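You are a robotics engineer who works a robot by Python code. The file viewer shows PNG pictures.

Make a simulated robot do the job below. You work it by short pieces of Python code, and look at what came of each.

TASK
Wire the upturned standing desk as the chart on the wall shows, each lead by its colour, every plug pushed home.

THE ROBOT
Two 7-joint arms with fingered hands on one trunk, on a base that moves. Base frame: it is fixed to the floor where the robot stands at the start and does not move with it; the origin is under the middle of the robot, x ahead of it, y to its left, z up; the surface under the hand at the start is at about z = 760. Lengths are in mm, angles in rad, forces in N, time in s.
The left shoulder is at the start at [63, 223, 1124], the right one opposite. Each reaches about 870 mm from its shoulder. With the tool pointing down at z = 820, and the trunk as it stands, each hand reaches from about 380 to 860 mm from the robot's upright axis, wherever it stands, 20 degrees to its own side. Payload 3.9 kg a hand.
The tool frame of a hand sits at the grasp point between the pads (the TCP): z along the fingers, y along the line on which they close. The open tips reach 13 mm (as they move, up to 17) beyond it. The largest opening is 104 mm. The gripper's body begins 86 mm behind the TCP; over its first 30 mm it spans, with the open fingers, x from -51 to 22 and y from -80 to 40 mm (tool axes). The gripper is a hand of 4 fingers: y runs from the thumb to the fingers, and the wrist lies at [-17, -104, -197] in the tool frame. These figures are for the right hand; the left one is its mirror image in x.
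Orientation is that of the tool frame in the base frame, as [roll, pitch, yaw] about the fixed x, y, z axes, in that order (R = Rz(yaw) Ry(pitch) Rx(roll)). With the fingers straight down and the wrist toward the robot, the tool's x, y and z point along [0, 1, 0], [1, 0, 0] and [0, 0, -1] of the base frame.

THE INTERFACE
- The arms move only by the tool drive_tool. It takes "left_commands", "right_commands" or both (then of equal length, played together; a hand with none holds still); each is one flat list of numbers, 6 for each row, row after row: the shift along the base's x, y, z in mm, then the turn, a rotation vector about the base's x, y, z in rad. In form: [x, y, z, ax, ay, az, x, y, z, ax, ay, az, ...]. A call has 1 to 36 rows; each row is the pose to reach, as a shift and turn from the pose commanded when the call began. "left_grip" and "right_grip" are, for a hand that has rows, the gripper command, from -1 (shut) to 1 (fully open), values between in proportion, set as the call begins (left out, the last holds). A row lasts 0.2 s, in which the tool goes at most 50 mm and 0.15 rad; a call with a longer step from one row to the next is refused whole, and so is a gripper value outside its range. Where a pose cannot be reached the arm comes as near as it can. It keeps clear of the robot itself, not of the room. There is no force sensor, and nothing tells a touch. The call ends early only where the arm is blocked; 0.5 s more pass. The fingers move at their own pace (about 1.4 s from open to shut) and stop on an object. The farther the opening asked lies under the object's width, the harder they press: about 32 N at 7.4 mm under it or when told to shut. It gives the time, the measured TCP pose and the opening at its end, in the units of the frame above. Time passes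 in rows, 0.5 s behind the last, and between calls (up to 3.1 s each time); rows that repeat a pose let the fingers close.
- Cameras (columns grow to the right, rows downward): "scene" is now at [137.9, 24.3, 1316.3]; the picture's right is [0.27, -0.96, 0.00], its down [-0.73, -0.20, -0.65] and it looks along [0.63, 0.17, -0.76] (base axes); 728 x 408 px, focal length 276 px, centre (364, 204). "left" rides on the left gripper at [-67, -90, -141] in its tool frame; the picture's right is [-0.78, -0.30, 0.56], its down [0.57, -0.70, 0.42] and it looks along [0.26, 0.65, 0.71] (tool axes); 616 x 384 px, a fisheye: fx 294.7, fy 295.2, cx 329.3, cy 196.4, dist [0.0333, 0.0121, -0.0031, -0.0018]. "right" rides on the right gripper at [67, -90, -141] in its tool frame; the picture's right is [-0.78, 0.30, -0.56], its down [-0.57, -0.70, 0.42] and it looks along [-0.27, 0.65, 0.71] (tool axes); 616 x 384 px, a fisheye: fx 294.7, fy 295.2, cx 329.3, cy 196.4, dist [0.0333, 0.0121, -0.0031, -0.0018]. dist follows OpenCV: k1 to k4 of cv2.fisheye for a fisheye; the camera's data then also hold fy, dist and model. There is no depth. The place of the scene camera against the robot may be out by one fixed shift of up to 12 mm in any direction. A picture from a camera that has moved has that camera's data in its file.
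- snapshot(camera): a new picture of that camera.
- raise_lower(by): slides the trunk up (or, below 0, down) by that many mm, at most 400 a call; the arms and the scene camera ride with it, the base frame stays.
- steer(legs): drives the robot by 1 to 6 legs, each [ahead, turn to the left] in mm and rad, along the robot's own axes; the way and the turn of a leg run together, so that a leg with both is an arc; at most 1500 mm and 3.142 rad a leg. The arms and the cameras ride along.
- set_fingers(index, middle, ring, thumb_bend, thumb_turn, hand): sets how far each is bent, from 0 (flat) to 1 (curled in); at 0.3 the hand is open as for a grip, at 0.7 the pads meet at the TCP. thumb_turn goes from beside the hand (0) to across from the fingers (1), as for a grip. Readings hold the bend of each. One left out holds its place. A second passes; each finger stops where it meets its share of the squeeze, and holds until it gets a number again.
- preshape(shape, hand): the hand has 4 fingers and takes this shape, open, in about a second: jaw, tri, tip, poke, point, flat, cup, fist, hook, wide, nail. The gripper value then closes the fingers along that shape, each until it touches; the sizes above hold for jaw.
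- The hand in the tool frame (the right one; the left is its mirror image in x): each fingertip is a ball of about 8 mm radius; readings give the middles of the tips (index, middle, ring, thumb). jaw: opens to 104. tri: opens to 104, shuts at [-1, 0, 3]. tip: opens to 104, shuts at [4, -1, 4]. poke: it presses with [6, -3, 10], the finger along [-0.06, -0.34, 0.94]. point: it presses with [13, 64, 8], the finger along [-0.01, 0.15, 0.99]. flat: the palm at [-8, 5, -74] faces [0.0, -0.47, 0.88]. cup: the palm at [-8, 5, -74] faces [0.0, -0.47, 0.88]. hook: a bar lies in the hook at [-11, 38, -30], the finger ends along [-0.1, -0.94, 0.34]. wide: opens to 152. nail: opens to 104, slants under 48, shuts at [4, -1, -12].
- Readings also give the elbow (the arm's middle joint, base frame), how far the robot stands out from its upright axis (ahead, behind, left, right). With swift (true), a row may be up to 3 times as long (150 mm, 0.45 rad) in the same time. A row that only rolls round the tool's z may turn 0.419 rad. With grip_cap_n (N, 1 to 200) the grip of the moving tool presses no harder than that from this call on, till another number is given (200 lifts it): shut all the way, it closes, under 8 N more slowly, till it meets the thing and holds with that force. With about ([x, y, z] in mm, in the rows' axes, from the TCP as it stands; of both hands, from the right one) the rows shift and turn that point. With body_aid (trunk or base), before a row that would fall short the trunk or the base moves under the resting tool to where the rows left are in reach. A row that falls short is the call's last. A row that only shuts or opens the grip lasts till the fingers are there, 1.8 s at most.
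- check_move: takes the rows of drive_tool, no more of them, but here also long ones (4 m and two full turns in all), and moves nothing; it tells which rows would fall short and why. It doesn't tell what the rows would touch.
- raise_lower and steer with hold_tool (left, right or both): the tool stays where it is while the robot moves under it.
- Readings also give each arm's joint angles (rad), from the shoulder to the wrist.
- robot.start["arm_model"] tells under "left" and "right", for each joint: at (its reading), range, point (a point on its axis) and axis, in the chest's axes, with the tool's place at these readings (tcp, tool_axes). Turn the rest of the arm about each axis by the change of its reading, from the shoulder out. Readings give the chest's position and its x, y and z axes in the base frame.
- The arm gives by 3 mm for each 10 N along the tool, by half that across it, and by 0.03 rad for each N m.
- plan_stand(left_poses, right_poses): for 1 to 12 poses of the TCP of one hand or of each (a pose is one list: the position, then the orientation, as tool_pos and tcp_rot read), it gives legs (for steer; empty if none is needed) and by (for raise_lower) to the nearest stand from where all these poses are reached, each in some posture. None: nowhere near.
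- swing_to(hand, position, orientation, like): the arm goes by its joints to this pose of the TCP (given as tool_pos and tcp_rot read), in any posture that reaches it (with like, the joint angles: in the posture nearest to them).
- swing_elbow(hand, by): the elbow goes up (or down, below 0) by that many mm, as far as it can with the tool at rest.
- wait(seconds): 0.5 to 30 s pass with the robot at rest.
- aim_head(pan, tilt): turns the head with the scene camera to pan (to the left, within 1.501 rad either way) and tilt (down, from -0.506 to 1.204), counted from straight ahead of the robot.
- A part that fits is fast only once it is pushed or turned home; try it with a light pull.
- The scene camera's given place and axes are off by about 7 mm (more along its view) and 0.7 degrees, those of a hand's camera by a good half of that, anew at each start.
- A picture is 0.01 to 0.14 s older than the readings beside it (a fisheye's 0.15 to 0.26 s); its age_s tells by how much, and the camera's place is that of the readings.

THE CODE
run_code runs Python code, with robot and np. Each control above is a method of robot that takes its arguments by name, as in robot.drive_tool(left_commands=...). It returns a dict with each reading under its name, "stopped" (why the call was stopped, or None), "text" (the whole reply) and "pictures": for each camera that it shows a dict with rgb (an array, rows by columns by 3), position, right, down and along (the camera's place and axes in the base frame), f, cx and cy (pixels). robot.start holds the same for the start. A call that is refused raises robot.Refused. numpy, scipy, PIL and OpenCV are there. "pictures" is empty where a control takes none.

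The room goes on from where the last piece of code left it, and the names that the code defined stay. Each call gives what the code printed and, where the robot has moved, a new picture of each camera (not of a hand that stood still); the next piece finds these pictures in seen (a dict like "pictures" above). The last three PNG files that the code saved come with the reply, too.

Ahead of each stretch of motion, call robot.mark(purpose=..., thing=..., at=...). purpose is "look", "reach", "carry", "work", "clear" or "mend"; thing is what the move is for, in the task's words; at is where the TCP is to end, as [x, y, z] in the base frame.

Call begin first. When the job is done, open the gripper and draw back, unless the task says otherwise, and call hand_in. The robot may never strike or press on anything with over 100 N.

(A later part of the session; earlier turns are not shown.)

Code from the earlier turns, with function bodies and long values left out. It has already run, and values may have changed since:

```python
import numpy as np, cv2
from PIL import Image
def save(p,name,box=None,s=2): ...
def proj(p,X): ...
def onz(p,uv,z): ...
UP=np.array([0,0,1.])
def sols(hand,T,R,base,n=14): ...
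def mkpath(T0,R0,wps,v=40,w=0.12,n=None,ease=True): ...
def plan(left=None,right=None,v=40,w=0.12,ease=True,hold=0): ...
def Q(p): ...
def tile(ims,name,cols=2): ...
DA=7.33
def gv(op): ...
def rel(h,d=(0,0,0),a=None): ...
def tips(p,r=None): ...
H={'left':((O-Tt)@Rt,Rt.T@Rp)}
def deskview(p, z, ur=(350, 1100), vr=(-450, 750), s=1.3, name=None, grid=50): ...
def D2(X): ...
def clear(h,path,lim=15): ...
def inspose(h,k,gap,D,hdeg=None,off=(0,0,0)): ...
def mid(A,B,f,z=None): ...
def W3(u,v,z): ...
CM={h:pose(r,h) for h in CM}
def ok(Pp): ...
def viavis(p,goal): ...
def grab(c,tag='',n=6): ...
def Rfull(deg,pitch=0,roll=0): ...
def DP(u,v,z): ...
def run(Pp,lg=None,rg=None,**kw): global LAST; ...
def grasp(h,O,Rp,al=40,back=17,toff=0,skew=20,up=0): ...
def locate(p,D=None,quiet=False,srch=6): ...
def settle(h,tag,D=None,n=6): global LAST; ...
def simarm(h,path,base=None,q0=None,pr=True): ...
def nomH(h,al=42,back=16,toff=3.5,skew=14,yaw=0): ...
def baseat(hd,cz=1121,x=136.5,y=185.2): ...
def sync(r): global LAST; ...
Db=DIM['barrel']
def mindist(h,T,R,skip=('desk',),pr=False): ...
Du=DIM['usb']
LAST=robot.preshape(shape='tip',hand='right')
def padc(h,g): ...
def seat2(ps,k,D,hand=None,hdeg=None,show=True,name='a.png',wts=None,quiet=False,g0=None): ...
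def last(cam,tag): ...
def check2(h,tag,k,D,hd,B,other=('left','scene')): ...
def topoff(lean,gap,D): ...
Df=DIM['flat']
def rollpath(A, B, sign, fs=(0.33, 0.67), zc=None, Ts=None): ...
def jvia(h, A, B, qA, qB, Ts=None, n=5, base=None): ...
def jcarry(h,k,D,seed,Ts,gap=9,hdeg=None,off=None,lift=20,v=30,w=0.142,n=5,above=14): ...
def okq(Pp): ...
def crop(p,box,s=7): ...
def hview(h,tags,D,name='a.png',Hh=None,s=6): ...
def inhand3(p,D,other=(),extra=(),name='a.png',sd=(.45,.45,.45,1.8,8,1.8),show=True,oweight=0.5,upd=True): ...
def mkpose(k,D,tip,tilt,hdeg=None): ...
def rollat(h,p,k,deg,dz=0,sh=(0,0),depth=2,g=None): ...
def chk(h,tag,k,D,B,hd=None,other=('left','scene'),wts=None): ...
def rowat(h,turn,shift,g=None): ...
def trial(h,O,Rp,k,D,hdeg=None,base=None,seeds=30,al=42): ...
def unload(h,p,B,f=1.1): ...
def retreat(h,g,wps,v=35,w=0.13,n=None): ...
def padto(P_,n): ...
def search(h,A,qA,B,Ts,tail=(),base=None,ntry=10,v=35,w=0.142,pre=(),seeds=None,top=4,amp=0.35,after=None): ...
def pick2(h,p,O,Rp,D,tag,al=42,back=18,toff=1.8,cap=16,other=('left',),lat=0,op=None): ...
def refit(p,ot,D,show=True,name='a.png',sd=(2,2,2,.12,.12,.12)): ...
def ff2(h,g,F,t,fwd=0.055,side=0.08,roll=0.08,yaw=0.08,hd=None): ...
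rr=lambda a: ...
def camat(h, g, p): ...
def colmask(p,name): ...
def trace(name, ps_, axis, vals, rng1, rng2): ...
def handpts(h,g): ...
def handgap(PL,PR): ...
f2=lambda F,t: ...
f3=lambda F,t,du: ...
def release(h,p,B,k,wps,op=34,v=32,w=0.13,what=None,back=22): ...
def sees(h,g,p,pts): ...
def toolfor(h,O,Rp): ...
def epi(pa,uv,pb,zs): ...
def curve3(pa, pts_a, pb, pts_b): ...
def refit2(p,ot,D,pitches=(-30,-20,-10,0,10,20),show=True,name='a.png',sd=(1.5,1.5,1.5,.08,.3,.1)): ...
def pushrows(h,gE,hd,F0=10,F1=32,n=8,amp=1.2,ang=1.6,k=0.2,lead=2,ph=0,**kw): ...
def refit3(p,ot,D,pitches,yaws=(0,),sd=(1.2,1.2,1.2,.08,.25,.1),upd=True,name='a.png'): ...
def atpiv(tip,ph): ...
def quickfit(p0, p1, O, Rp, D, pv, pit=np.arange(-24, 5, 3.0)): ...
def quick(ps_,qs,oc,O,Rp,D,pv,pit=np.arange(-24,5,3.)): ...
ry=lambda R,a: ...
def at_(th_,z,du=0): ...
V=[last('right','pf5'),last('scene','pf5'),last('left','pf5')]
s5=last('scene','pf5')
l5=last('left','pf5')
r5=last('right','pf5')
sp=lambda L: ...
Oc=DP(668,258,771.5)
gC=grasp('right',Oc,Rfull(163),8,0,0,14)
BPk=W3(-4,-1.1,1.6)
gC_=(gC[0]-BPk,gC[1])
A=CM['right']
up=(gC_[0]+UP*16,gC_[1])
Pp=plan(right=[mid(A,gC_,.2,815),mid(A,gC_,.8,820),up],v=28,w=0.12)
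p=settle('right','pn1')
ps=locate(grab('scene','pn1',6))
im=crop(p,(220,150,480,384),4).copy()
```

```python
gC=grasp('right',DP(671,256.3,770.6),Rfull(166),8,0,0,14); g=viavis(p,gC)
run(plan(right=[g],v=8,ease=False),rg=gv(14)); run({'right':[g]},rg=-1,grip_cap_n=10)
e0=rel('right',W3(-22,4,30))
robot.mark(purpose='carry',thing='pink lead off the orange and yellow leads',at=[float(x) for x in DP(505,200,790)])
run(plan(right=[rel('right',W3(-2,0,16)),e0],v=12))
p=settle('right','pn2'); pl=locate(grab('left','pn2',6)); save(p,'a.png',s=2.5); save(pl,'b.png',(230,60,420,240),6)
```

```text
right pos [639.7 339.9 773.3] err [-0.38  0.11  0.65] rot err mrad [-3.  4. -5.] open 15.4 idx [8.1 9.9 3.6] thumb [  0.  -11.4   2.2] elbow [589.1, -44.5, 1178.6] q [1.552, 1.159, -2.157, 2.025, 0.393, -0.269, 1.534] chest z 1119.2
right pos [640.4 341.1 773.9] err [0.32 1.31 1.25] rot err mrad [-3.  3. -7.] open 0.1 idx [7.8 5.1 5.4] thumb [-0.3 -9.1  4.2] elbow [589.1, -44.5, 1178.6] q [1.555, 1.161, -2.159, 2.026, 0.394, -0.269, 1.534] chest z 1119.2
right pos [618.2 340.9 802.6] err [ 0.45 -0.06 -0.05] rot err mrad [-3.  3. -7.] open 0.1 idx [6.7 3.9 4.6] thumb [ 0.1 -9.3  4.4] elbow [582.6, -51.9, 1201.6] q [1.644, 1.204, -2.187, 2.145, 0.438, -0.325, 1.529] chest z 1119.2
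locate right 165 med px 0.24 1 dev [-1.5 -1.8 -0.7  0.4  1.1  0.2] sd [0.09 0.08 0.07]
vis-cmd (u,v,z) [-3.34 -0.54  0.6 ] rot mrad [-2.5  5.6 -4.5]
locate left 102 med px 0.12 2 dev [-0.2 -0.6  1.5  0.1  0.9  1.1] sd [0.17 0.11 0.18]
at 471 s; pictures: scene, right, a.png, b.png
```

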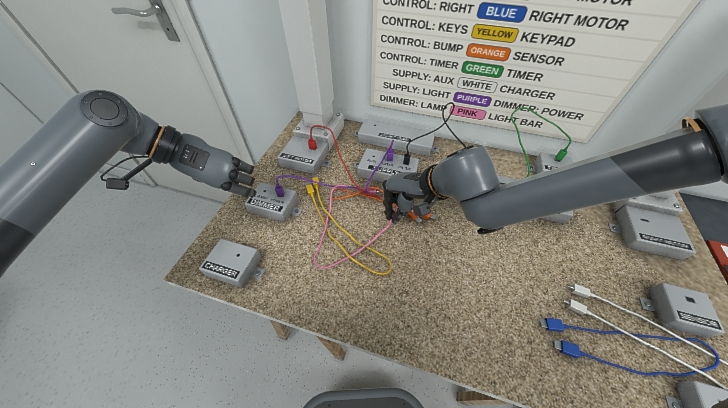

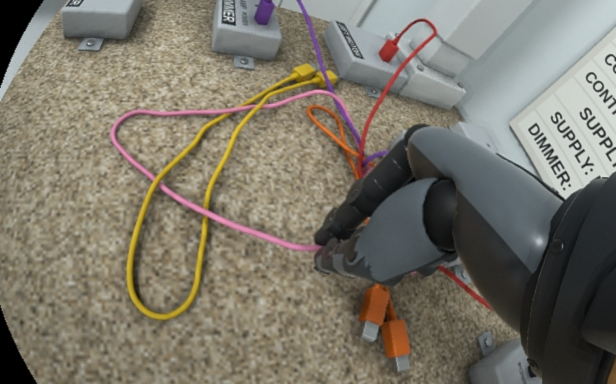

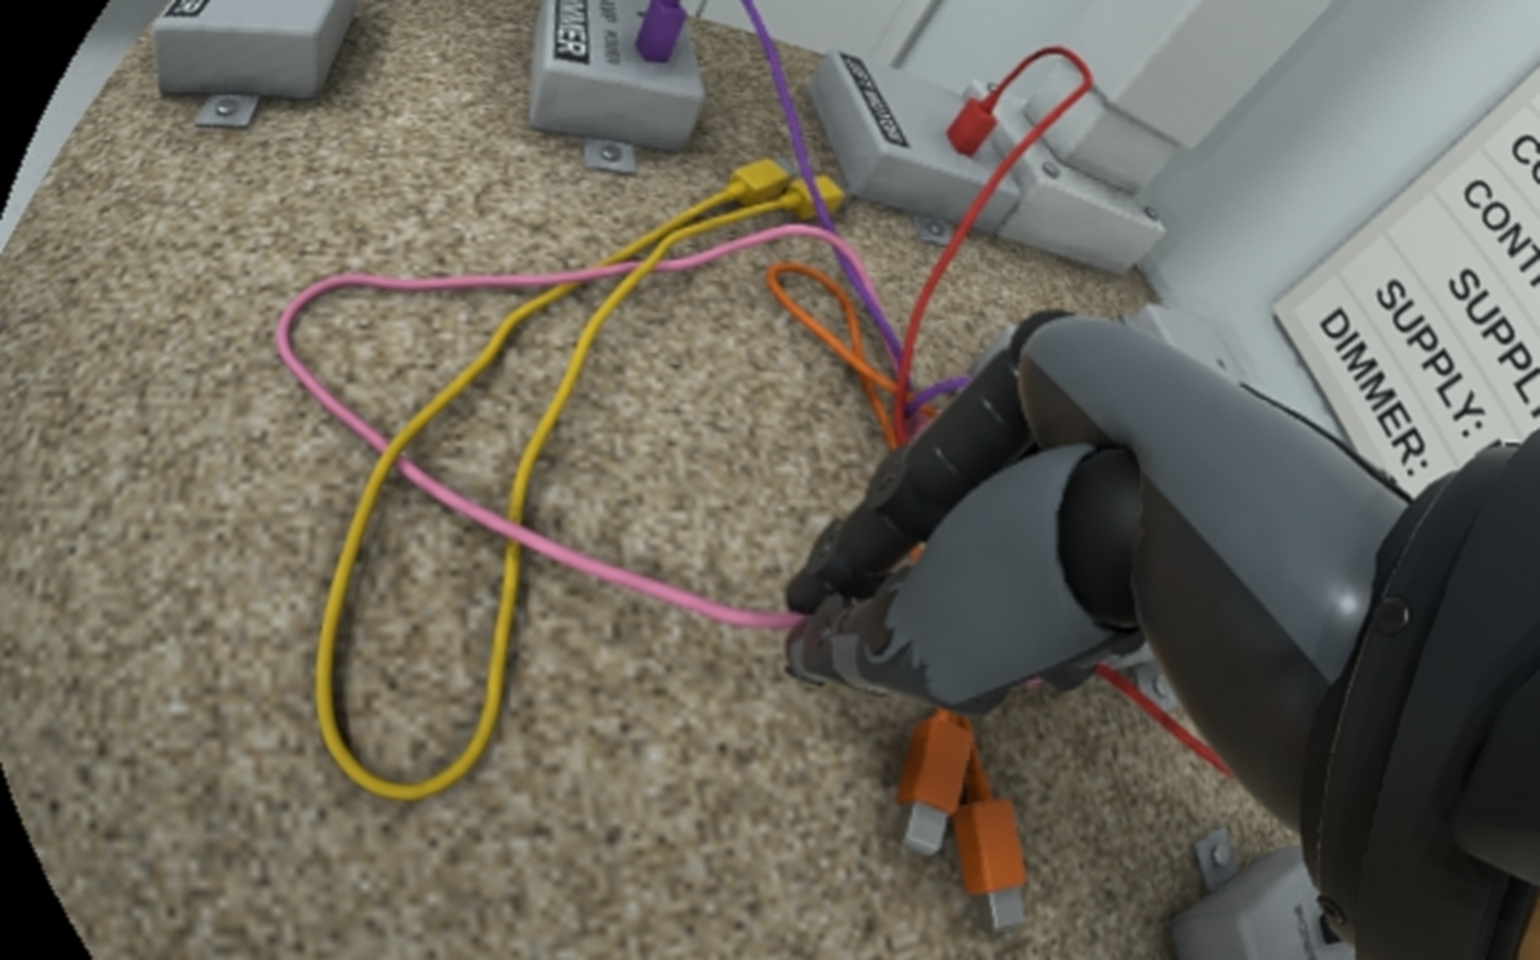

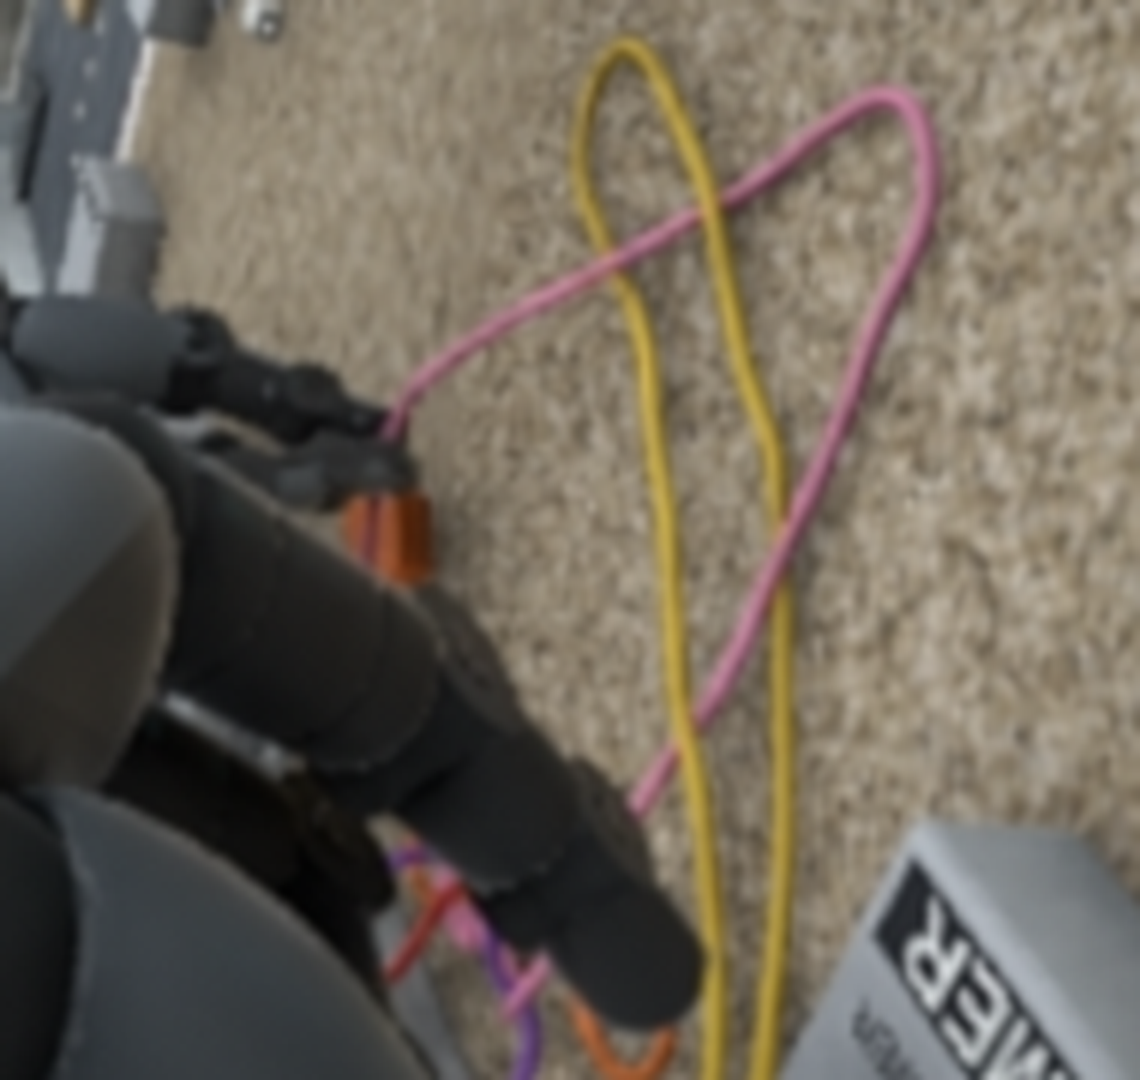

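```python
def cordpose(h,X,deg,al): T,R=grasp(h,X,Rfull(deg),al,0,0,14); return T-BPk,R
W_=[cordpose('right',DP(622,258,828),160,10),cordpose('right',DP(580,215,835),130,12),cordpose('right',DP(525,185,825),100,15),cordpose('right',DP(497,180,805),85,15)]
Pp=plan(right=W_,v=22,w=0.12); simarm('right',Pp['right']); assert ok(Pp); run(Pp)
p=settle('right','pn3'); pl=locate(grab('left','pn3',6)); ps=locate(grab('scene','pn3',6)); save(p,'a.png',s=2.5); save(pl,'b.png',(230,20,450,300),4); deskview(ps,767,(400,820),(50,540),2.5,'c.png',50)
```

```text
right fail [4, 5, 6, 7, 8, 9, 10, 11, 12, 13, 14] margin 0.10 worst (59, 'upper', 'KEYPAD', 13) end q [-0.35  0.37 -0.99  2.41 -0.74 -1.77  1.59] elbow [253. -88. 853.]
right hand would fall short: row 10, 11, 12, 13, 14, 15 (row 10: the arm would meet the robot's body; short by 10.0 mm and 0.07 rad; another posture of the arm reaches the last pose; with body_aid the robot looks for a place from which the rows are in reach)
right fingertips at the last pose, as now bent (base frame): [[480.0, 246.0, 803.0], [464.0, 216.0, 856.0], [456.0, 197.0, 859.0], [466.0, 244.0, 803.0]]
Traceback (most recent call last):
  File "code305", line 3, in <module>
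    Pp=plan(right=W_,v=22,w=0.12); simarm('right',Pp['right']); assert ok(Pp); run(Pp)
                                                                       ~~^^^^
AssertionError
at 471 s; pictures: scene
```

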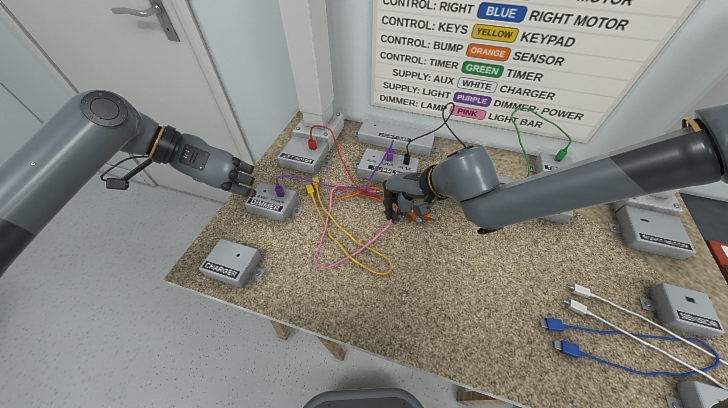

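```python
for (u,v,d,al) in ((505,190,105,40),(510,195,100,42),(515,195,110,35),(505,190,115,35),(520,190,95,42)):
    W_=[cordpose('right',DP(622,258,825),163,25),cordpose('right',DP(585,222,830),(163+d)/2,35),cordpose('right',DP(u+25,v+3,820),d+10,al),cordpose('right',DP(u,v,795),d,al)]
    Pp=plan(right=W_,v=22,w=0.12); print(u,v,d,al,len(Pp['right']),end=' '); simarm('right',Pp['right']); print(okq(Pp))
```

```text
505 190 105 40 14 right fail [7, 8, 9, 10, 11, 12, 13] margin 0.10 worst (83, 'fore', 'desk', 13) end q [ 0.93  1.54 -2.1   2.41 -0.57 -0.96  2.9 ] elbow [ 515. -176. 1127.]
: row 12, 13, 14 (row 12: joint 4, 7 at its end (1 is at the shoulder); short by 20.0 mm and 0.105 rad;
510 195 100 42 14 right fail [7, 8, 9, 10, 11, 12, 13] margin 0.10 worst (76, 'fore', 'desk', 13) end q [ 0.69  1.5  -1.86  2.41 -0.55 -1.04  2.9 ] elbow [ 506. -183. 1097.]
: row 11, 12, 13, 14 (row 11: joint 4, 7 at its end (1 is at the shoulder); short by 4.0 mm and 0.017 r
515 195 110 35 13 right fail [7, 8, 9, 10, 11, 12] margin 0.10 worst (101, 'fore', 'desk', 12) end q [ 1.35  1.46 -2.43  2.41 -0.46 -0.95  2.9 ] elbow [ 544. -139. 1163.]
: row 11, 12, 13 (row 11: joint 3, 4 at its end (1 is at the shoulder); short by 10.0 mm and 0.052 rad;
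505 190 115 35 13 right fail [7, 8, 9, 10, 11, 12] margin 0.10 worst (105, 'fore', 'desk', 12) end q [ 1.38  1.51 -2.47  2.41 -0.53 -0.85  2.89] elbow [ 536. -148. 1170.]
: row 11, 12, 13 (row 11: joint 3, 4 at its end (1 is at the shoulder); short by 9.0 mm and 0.035 rad; 
520 190 95 42 15 right fail [7, 8, 9, 10, 11, 12, 13, 14] margin 0.10 worst (74, 'fore', 'desk', 14) end q [ 0.57  1.47 -1.75  2.41 -0.52 -1.12  2.9 ] elbow [ 499. -187. 1083.]
: row 12, 13, 14, 15 (row 12: joint 4, 7 at its end (1 is at the shoulder); short by 9.0 mm and 0.07 ra
at 471 s; pictures: scene
```

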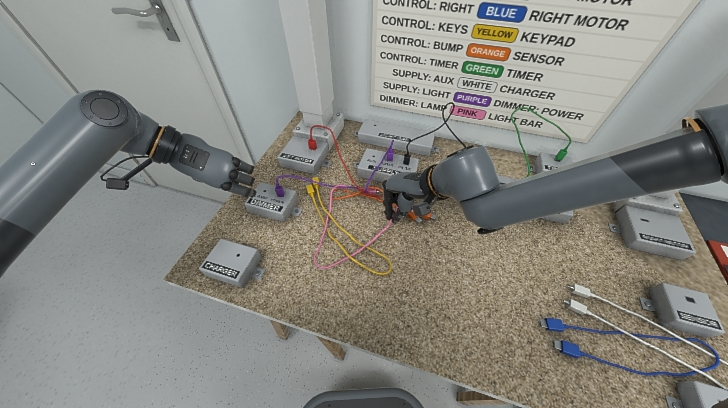

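```python
def ins0(h,k,D,hd,al=42):
    old=H.get(h); H[h]=nomH(h,al); t=inspose(h,k,0,D,hd); H[h]=old; return t
def pk(h,u,v,d,al=40,z=768.4): return grasp(h,DP(u,v,z),Rfull(d),al,18,3,14)
JOBS=[('PiNlay R','right',cordpose('right',DP(505,190,780),100,30)),('YR R','right',cordpose('right',DP(612,372,776),62,10)),('PiF R','right',cordpose('right',DP(665,408,784),200,10)),
('PiNpick L','left',pk('left',500,100,-90)),('LBAR L','left',ins0('left','LBAR',Db,40)),('DLAMP L','left',ins0('left','DLAMP',Db,0)),('DLAMP R','right',ins0('right','DLAMP',Db,20)),
('OF L','left',pk('left',705,175,-85)),('BUMP L','left',ins0('left','BUMP',Du,DA)),('SENS L','left',ins0('left','SENS',Du,DA)),('BUMP R','right',ins0('right','BUMP',Du,DA)),('SENS R','right',ins0('right','SENS',Du,DA)),
('KEYS R','right',ins0('right','KEYS',Du,DA)),('KEYPAD R','right',ins0('right','KEYPAD',Du,DA)),('KEYPAD L','left',ins0('left','KEYPAD',Du,DA)),('AUX R','right',ins0('right','AUX',Db,20)),('AUX L','left',ins0('left','AUX',Db,10)),('CHG R','right',ins0('right','CHG',Db,50)),
('RIGHT R','right',ins0('right','RIGHT',Df,DA)),('RMOT R','right',ins0('right','RMOT',Df,DA)),('RMOT L','left',ins0('left','RMOT',Df,DA)),('white R','right',grasp('right',np.array([595,-50,768.4]),Rfull(84),40,18,3,14)),('blue R','right',grasp('right',np.array([508,-35,768.4]),Rfull(98),40,18,3,14))]
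ST=[(27.6,1220),(8,1120),(8,1220),(-10,1120),(-10,1220),(-30,1200)]
print(' '*12,ST)
for nm,h,g in JOBS:
    row=[]
    for hd_,cz in ST:
        S=sols(h,*g,baseat(hd_,cz),10); row.append('%5.2f'%max([s[2] for s in S]) if S else '   - ')
    print('%-10s'%nm,row,mindist(h,*g))
```

```text
[(27.6, 1220), (8, 1120), (8, 1220), (-10, 1120), (-10, 1220), (-30, 1200)]
PiNlay R   [' 0.30', ' 0.05', ' 0.44', ' 0.33', ' 0.53', ' 0.65'] (23.1, 'ringPIP', 'desk')
YR R       [' 0.43', ' 0.27', ' 0.16', '   - ', '   - ', '   - '] (34.2, 'midPIP', 'desk')
PiF R      [' 0.45', ' 0.41', '   - ', '   - ', '   - ', '   - '] (42.2, 'midPIP', 'desk')
PiNpick L  [' 0.62', ' 0.21', ' 0.48', ' 0.05', ' 0.37', ' 0.22'] (5.7, 'ringPIP', 'desk')
LBAR L     ['   - ', ' 1.07', ' 0.70', ' 1.09', ' 1.03', ' 0.96'] (22.5, 'thIP', 'LBAR')
DLAMP L    [' 1.17', ' 0.71', ' 0.95', ' 0.57', ' 0.50', ' 0.48'] (3.0, 'idxDIP', 'plug DPOW')
DLAMP R    [' 0.51', ' 0.17', '   - ', '   - ', '   - ', '   - '] (2.2, 'thIP', 'plug DPOW')
OF L       [' 0.81', ' 0.59', ' 0.46', ' 0.36', ' 0.62', ' 0.55'] (5.7, 'ringPIP', 'desk')
BUMP L     ['   - ', ' 0.25', '   - ', ' 0.89', ' 0.41', ' 0.92'] (24.6, 'thIP', 'CONTROL')
SENS L     ['   - ', '   - ', '   - ', ' 0.20', '   - ', ' 0.58'] (24.6, 'thIP', 'SENSOR')
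BUMP R     [' 0.98', ' 1.15', ' 1.12', ' 1.11', ' 0.94', '   - '] (24.6, 'thIP', 'CONTROL')
SENS R     [' 0.46', ' 0.81', ' 0.93', ' 0.96', ' 1.22', ' 0.88'] (24.6, 'thIP', 'SENSOR')
KEYS R     [' 0.98', ' 0.94', ' 1.15', ' 0.76', ' 0.80', '   - '] (-2.0, 'idxDIP', 'plug CTIMER')
KEYPAD R   [' 0.40', ' 0.34', ' 0.58', ' 0.70', ' 0.78', ' 0.92'] (24.6, 'thIP', 'KEYPAD')
KEYPAD L   ['   - ', '   - ', '   - ', ' 0.05', '   - ', ' 0.19'] (24.6, 'thIP', 'KEYPAD')
AUX R      [' 1.06', ' 0.75', ' 0.52', ' 0.18', '   - ', '   - '] (2.6, 'thIP', 'plug LIGHT')
AUX L      [' 0.88', ' 1.03', ' 1.07', ' 0.88', ' 1.08', ' 0.66'] (-1.3, 'idxDIP', 'plug LIGHT')
CHG R      [' 0.62', ' 0.45', ' 0.37', ' 0.15', ' 0.08', '   - '] (22.8, 'thIP', 'CHG')
RIGHT R    [' 0.89', ' 0.94', ' 1.17', ' 1.04', ' 0.89', '   - '] (-1.9, 'idxDIP', 'plug LEFT')
RMOT R     [' 1.08', ' 1.01', ' 0.87', ' 0.88', '   - ', '   - '] (21.3, 'thIP', 'RMOT')
RMOT L     ['   - ', '   - ', '   - ', '   - ', '   - ', ' 0.65'] (21.3, 'thIP', 'RMOT')
white R    [' 0.15', ' 0.21', ' 0.59', ' 0.64', ' 0.61', ' 0.79'] (5.7, 'ringPIP', 'desk')
blue R     [' 0.64', ' 0.07', ' 0.50', ' 0.27', ' 0.49', ' 0.63'] (5.7, 'ringPIP', 'desk')
at 471 s; pictures: none, as the robot has not moved
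```

```python
keepR=CM['right']; r=robot.raise_lower(by=100,hold_tool='right'); sync(r); print(CM['right'][0]-keepR[0],LAST['right_joint angles'])
for (u,v,d,al) in ((500,180,90,20),(505,190,100,30),(510,195,100,15)):
    W_=[cordpose('right',DP(622,258,825),163,15),cordpose('right',DP(585,222,830),(163+d)/2,al),cordpose('right',DP(u+25,v+3,820),d+10,al),cordpose('right',DP(u,v,795),d,al)]
    Pp=plan(right=W_,v=22,w=0.12); print(u,v,d,al,len(Pp['right']),end=' '); simarm('right',Pp['right']); print(okq(Pp))
```

```text
None base [131.5, 189.2, 0.48] chest [132.2, 187.6, 1217.3] L [510.8 642.4 972. ] R [618.3 341.1 802.3]
[ 0.55  0.14 -0.35] [1.255, 1.08, -1.997, 1.918, 0.171, -0.33, 1.604]
500 180 90 20 14 right fail [10] margin 0.10 worst (153, 'fore', 'desk', 13) end q [ 0.57  1.03 -1.79  2.37 -0.23 -1.59  2.69] elbow [ 517. -114. 1079.]
True
505 190 100 30 13 right fail [] margin 0.15 worst (139, 'fore', 'desk', 12) end q [ 0.37  1.18 -1.63  2.33 -0.46 -1.19  2.62] elbow [ 485. -164. 1093.]
True
510 195 100 15 13 right fail [] margin 0.11 worst (158, 'fore', 'desk', 12) end q [ 0.72  1.02 -1.85  2.36 -0.13 -1.53  2.55] elbow [ 541.  -92. 1098.]
True
at 473 s; pictures: scene, left
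```

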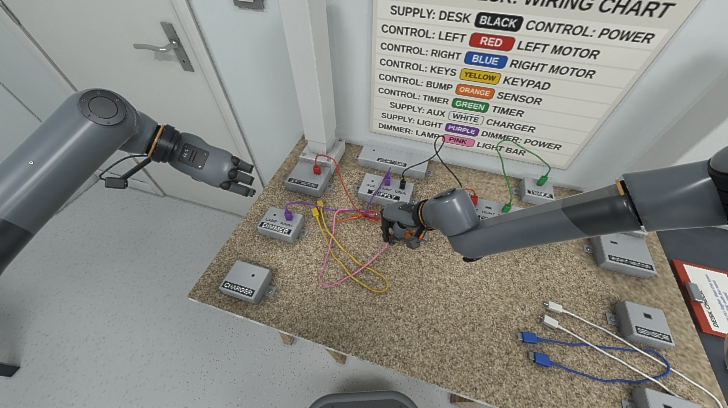

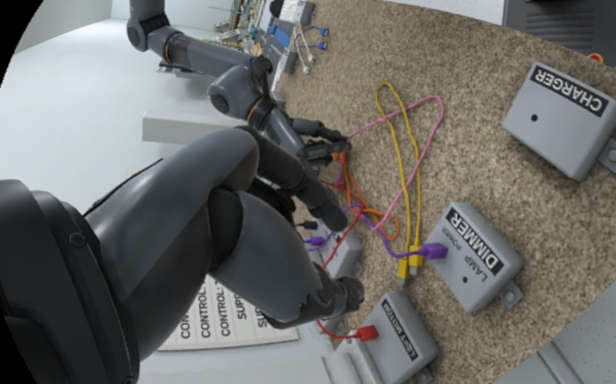

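```python
u,v,d,al=505,190,100,28
W_=[cordpose('right',DP(622,258,828),163,12),cordpose('right',DP(585,222,835),(163+d)/2,20),cordpose('right',DP(u+25,v+3,825),d+10,al),cordpose('right',DP(u,v,800),d,al)]
Pp=plan(right=W_,v=22,w=0.12); assert ok(Pp); run(Pp)
p=settle('right','pn3'); pl=locate(grab('left','pn3',6)); ps=locate(grab('scene','pn3',6)); save(p,'a.png',s=2.5); save(pl,'b.png',(300,20,520,300),4); deskview(ps,767,(400,820),(50,540),2.5,'c.png',50)
```

```text
right pos [481.3 249.4 799.9] err [0.01 0.09 0.21] rot err mrad [ 7. -4.  6.] open 0.1 idx [7.6 4.9 4.9] thumb [ 0.8 -8.1  3.7] elbow [510.0, -141.1, 1111.2] q [0.548, 1.169, -1.794, 2.34, -0.417, -1.248, 2.688] chest z 1220.2
locate right 367 med px 0.1 4 dev [ 0.7 -0.4 -0.1  2.6 -0.2 -0.9] sd [0.05 0.06 0.06]
vis-cmd (u,v,z) [-2.66  1.73  1.74] rot mrad [ 7.2 -3.9  6.1]
locate left 212 med px 0.14 2 dev [-0.7 -0.9 -0.3  0.8  0.7  0.7] sd [0.18 0.13 0.19]
locate scene 308 med px 0.06 0 dev [ 0.8 -1.7 -0.6  0.1 -0.7  1. ] sd [0.54 0.48 0.3 ]
at 476 s; pictures: scene, right, a.png, b.png, c.png
```

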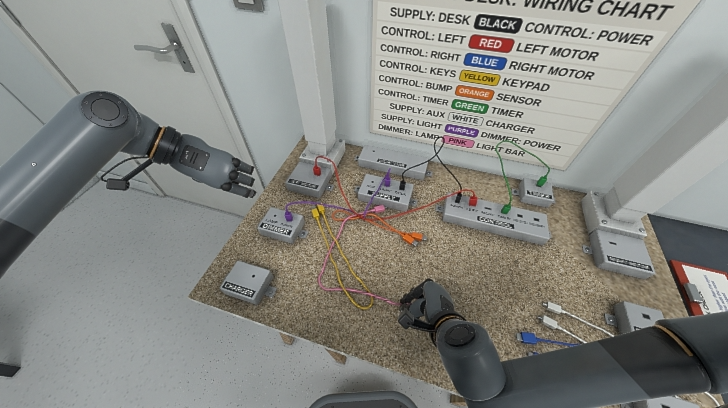

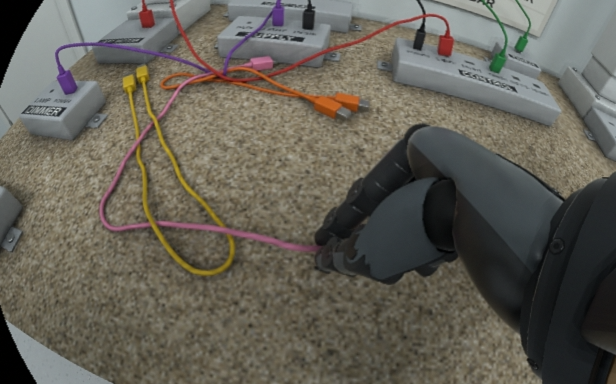

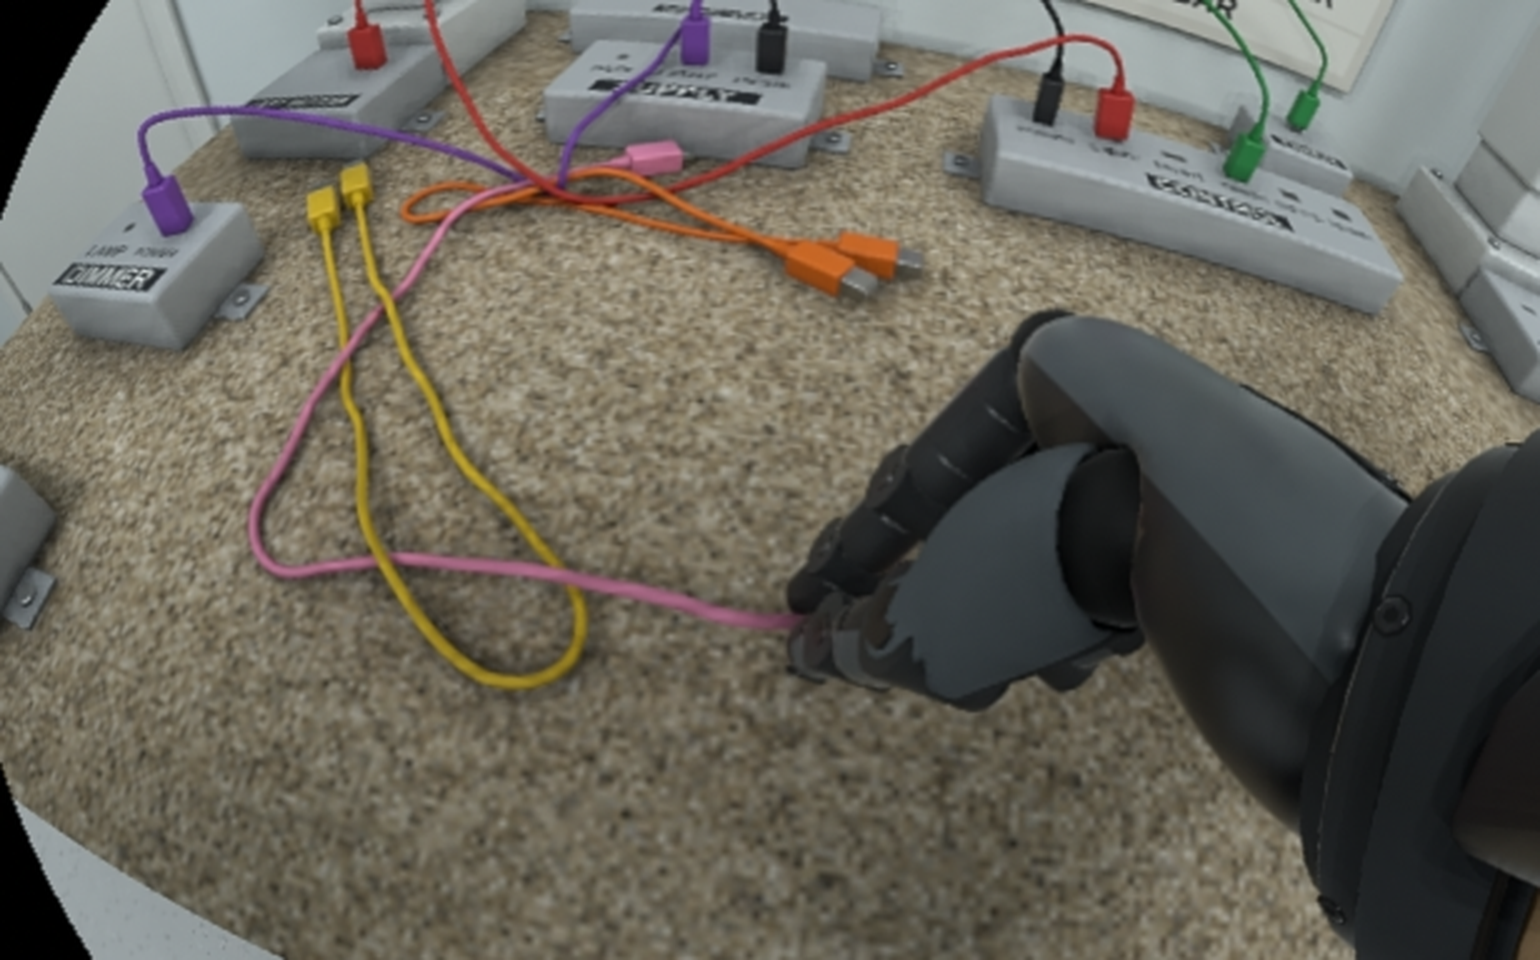

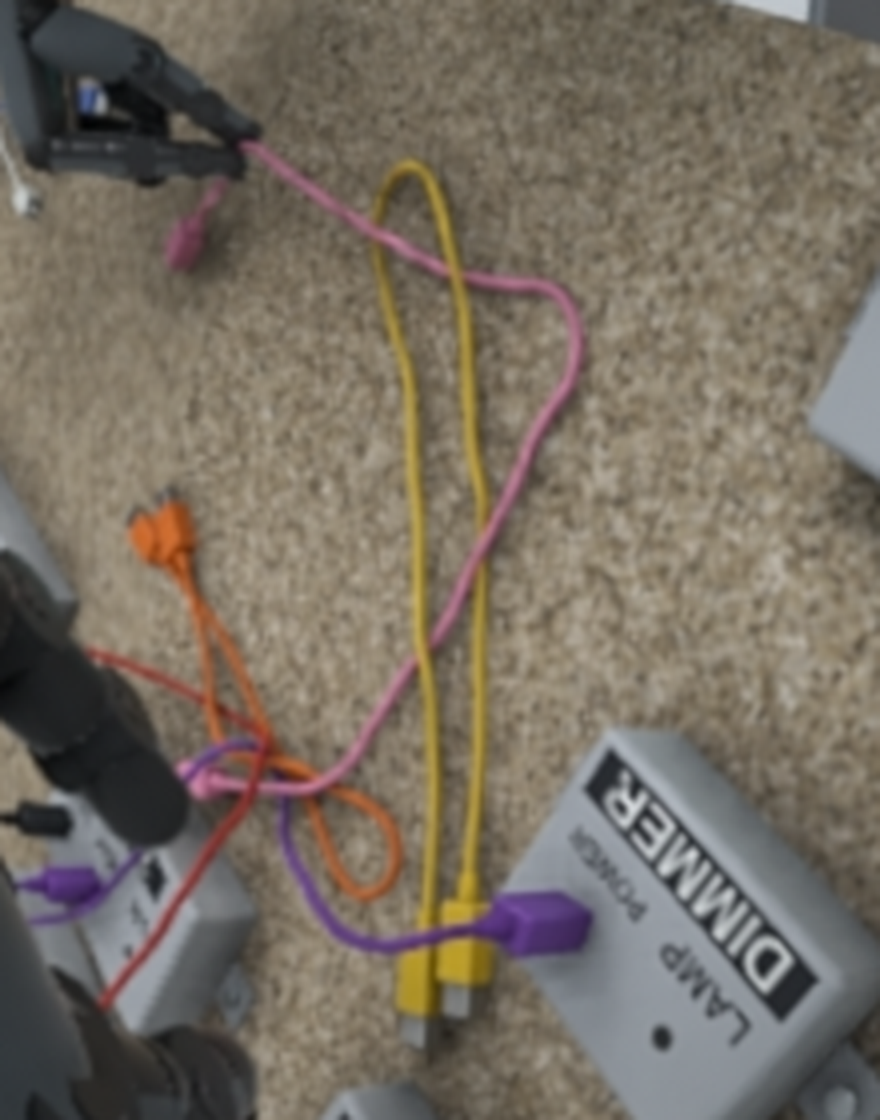

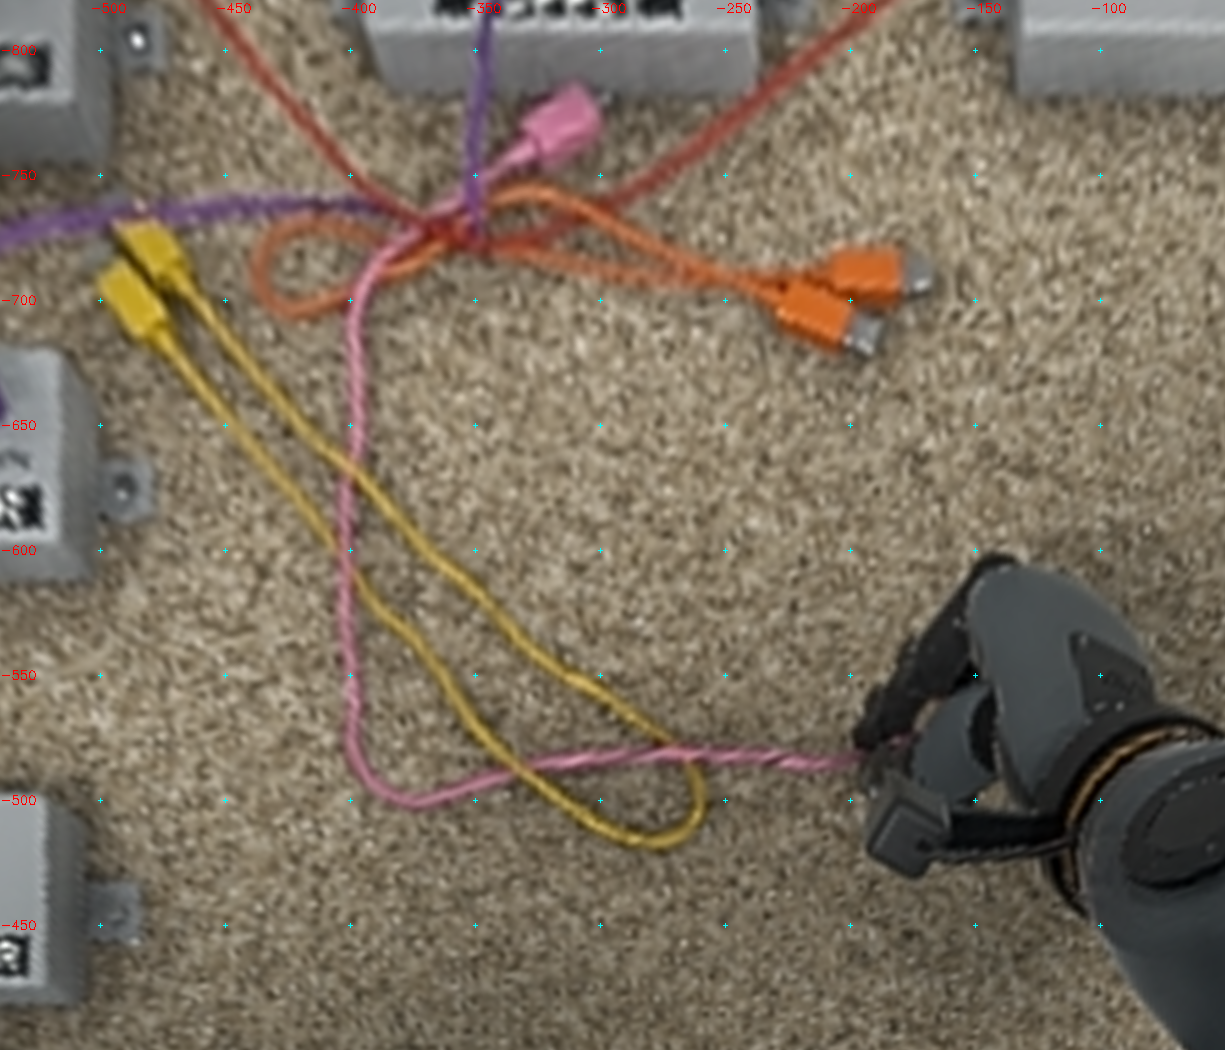

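```python
print('PiN',[D2(onz(Q(pl),np.array(x)/4+[300,20],z)).round(0) for x in ((185,245),(215,190)) for z in (768,780)])
sp=lambda L:[proj(Q(ps),DP(u,v,767)) for u,v in L]
print('YR'); c=curve3(p,np.array([(362,215),(372,265),(388,305),(403,345),(425,395),(450,445)])/2.5,ps,sp([(705,465),(670,438),(645,415),(632,400),(600,370),(575,342),(555,320)]))
print('pink'); c=curve3(p,np.array([(520,185),(480,195),(450,220),(425,260),(400,295),(360,335),(325,385),(290,455),(258,510),(280,572),(400,558)])/2.5,ps,sp([(738,360),(727,378),(712,393),(690,399),(650,398),(630,402),(600,402),(550,400),(515,397),(500,375),(513,330),(520,290)]))
tile([crop(p,(160,20,320,110),6),crop(ps,(325,185,405,235),12)],'a.png',1); save(pl,'b.png',(325,185,410,260),11)
```

```text
PiN [array([570., 118., 768.]), array([566., 140., 780.]), array([536., 127., 768.]), array([533., 150., 780.])]
YR
[144.8  86. ] [697.9 459.2 764.7] t 0.2 0.0
[148.8 106. ] [661.7 429.3 761.8] t 1.4 0.0
[155.2 122. ] [631.1 399.  765.7] t 3.0 0.0
[161.2 138. ] [609.3 378.2 764.8] t 3.7 0.0
[170. 158.] [579.3 348.3 771.8] t 4.7 0.0
[180. 178.] [555.3 323.5 777.2] t 5.8 0.0
pink
[208.  74.] [726.2 374.2 770.6] t 0.8 0.3
[192.  78.] [709.9 388.7 773.6] t 1.8 0.4
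[180.  88.] [690.7 397.2 770.4] t 2.9 0.3
[170. 104.] [665.4 399.  764.5] t 3.6 0.3
[160. 118.] [644.  401.8 760.5] t 4.5 0.0
[144. 134.] [611.5 402.6 765.2] t 5.6 0.2
[130. 154.] [581.6 401.8 765.8] t 6.4 1.3
[116. 182.] [547.8 401.3 761.2] t 7.1 0.1
[103.2 204. ] [485.4 326.  837.2] t 9.8 0.1
[112.  228.8] [501.2 376.  761.3] t 9.0 1.5
[160.  223.2] [512.2 324.5 771.7] t 10.1 0.1
at 476 s; pictures: a.png, b.png
```

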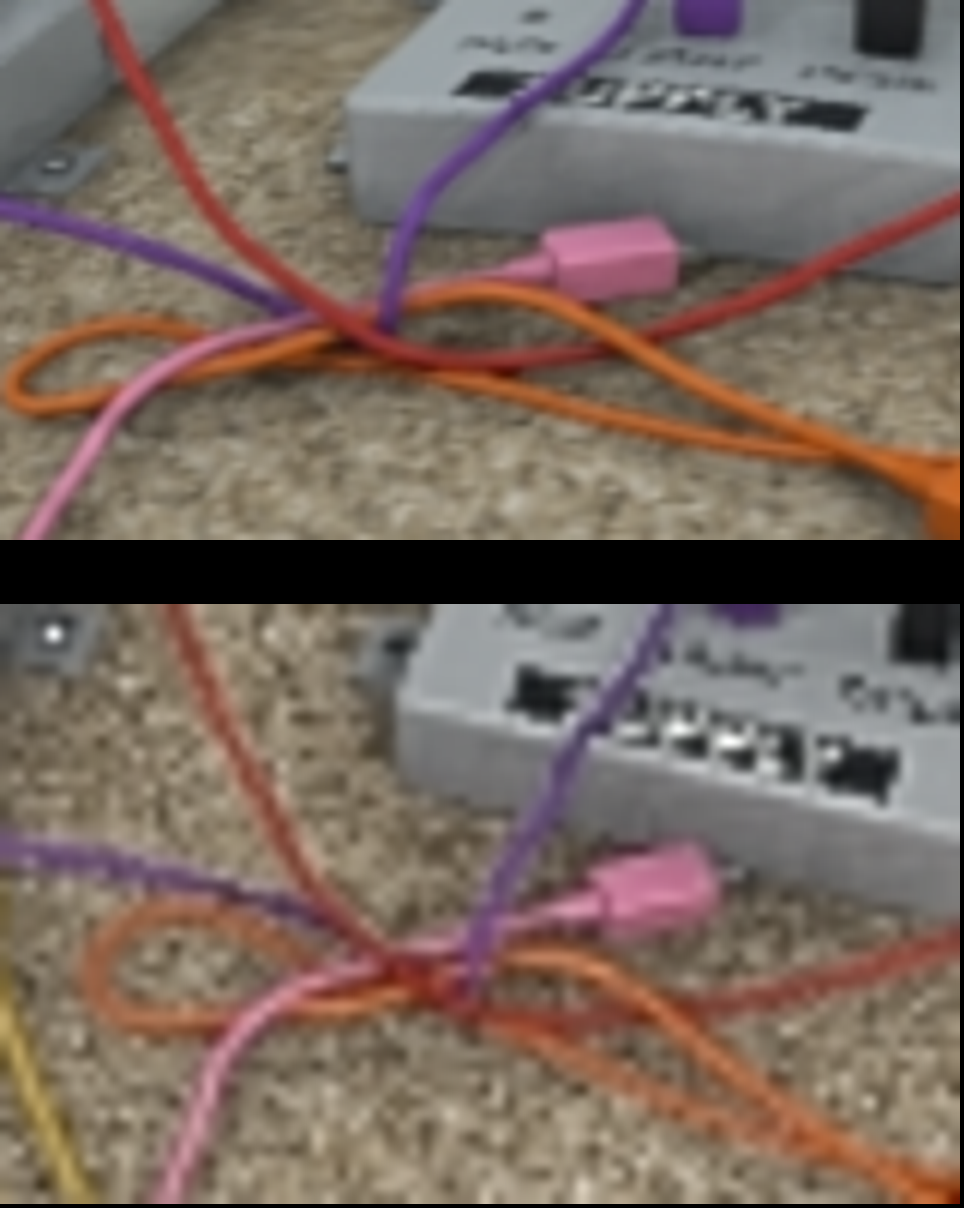

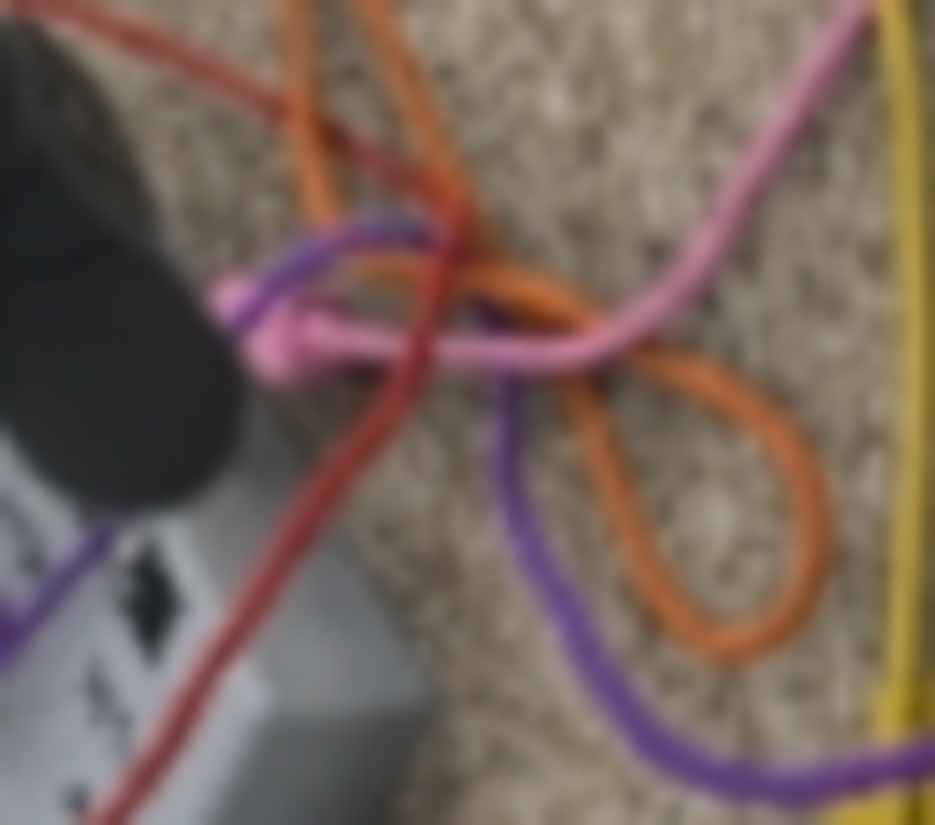

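```python
dn=cordpose('right',DP(497,200,778),94,28); Pp=plan(right=[dn],v=12,w=0.08); assert ok(Pp); run(Pp)
Oc=DP(632,400,771); gC=grasp('right',Oc,Rfull(52),12,0,0,14); BPk=W3(-2.6,0.5,1.7); gC_=(gC[0]-BPk,gC[1])
A=CM['right']; up=(gC_[0]+UP*18,gC_[1]); P0=[A]+mkpath(*A,[rel('right',UP*30),mid(A,gC_,.35,835),mid(A,gC_,.85,825),up],28,.12); q=simarm('right',P0); clear('right',P0); assert ok({'right':P0})
robot.mark(purpose='reach',thing='yellow lead, to lift it off the pink lead',at=[float(x) for x in gC_[0]])
run({'right':P0},rg=gv(18))
p=settle('right','y1'); pl=locate(grab('left','y1',6)); ps=locate(grab('scene','y1',6)); save(p,'a.png',s=2.5); save(pl,'b.png',(300,20,520,300),4); deskview(ps,767,(400,820),(50,540),2.5,'c.png',50); print([D2(t) for t in tips(p)[::3]])
```

```text
right pos [471.8 258.3 777.4] err [ 0.26  0.15 -0.29] rot err mrad [ 4. -3.  4.] open 0.1 idx [7.6 4.9 4.9] thumb [ 0.8 -8.1  3.7] elbow [497.8, -127.0, 1071.0] q [0.466, 1.037, -1.751, 2.262, -0.415, -1.368, 2.728] chest z 1217.5
right fail [7, 8, 9] margin 0.10 worst (126, 'fore', 'desk', 0) end q [ 1.01  0.1  -1.46  1.28  0.66 -1.86  2.89] elbow [ 503.  177. 1062.]
clear right []
right pos [575.4 474.6 789.8] err [-0.11  1.03 -0.19] rot err mrad [-1. -2.  6.] open 20.8 idx [ 7.8 15.8  3.8] thumb [  0.5 -19.1   2.4] elbow [460.9, 168.7, 1023.8] q [0.808, 0.003, -1.253, 1.203, 0.311, -1.918, 2.709] chest z 1217.5
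locate right 156 med px 0.1 1 dev [ 1.6 -0.7 -0.3 -0.4 -0.8  4.8] sd [0.09 0.07 0.09]
vis-cmd (u,v,z) [-1.78  1.77  1.77] rot mrad [-2.2 -4.2  7. ]
locate left 137 med px 0.1 2 dev [-0.8 -0.5 -0.5  1.   0.9  1. ] sd [0.21 0.16 0.22]
locate scene 193 med px 0.05 0 dev [ 0.7 -1.4 -0.5 -0.2 -0.7  0.9] sd [0.52 0.57 0.26]
[array([644.79, 388.87, 789.41]), array([620.44, 414.95, 789.86])]
at 481 s; pictures: scene, right, a.png, b.png, c.png
```

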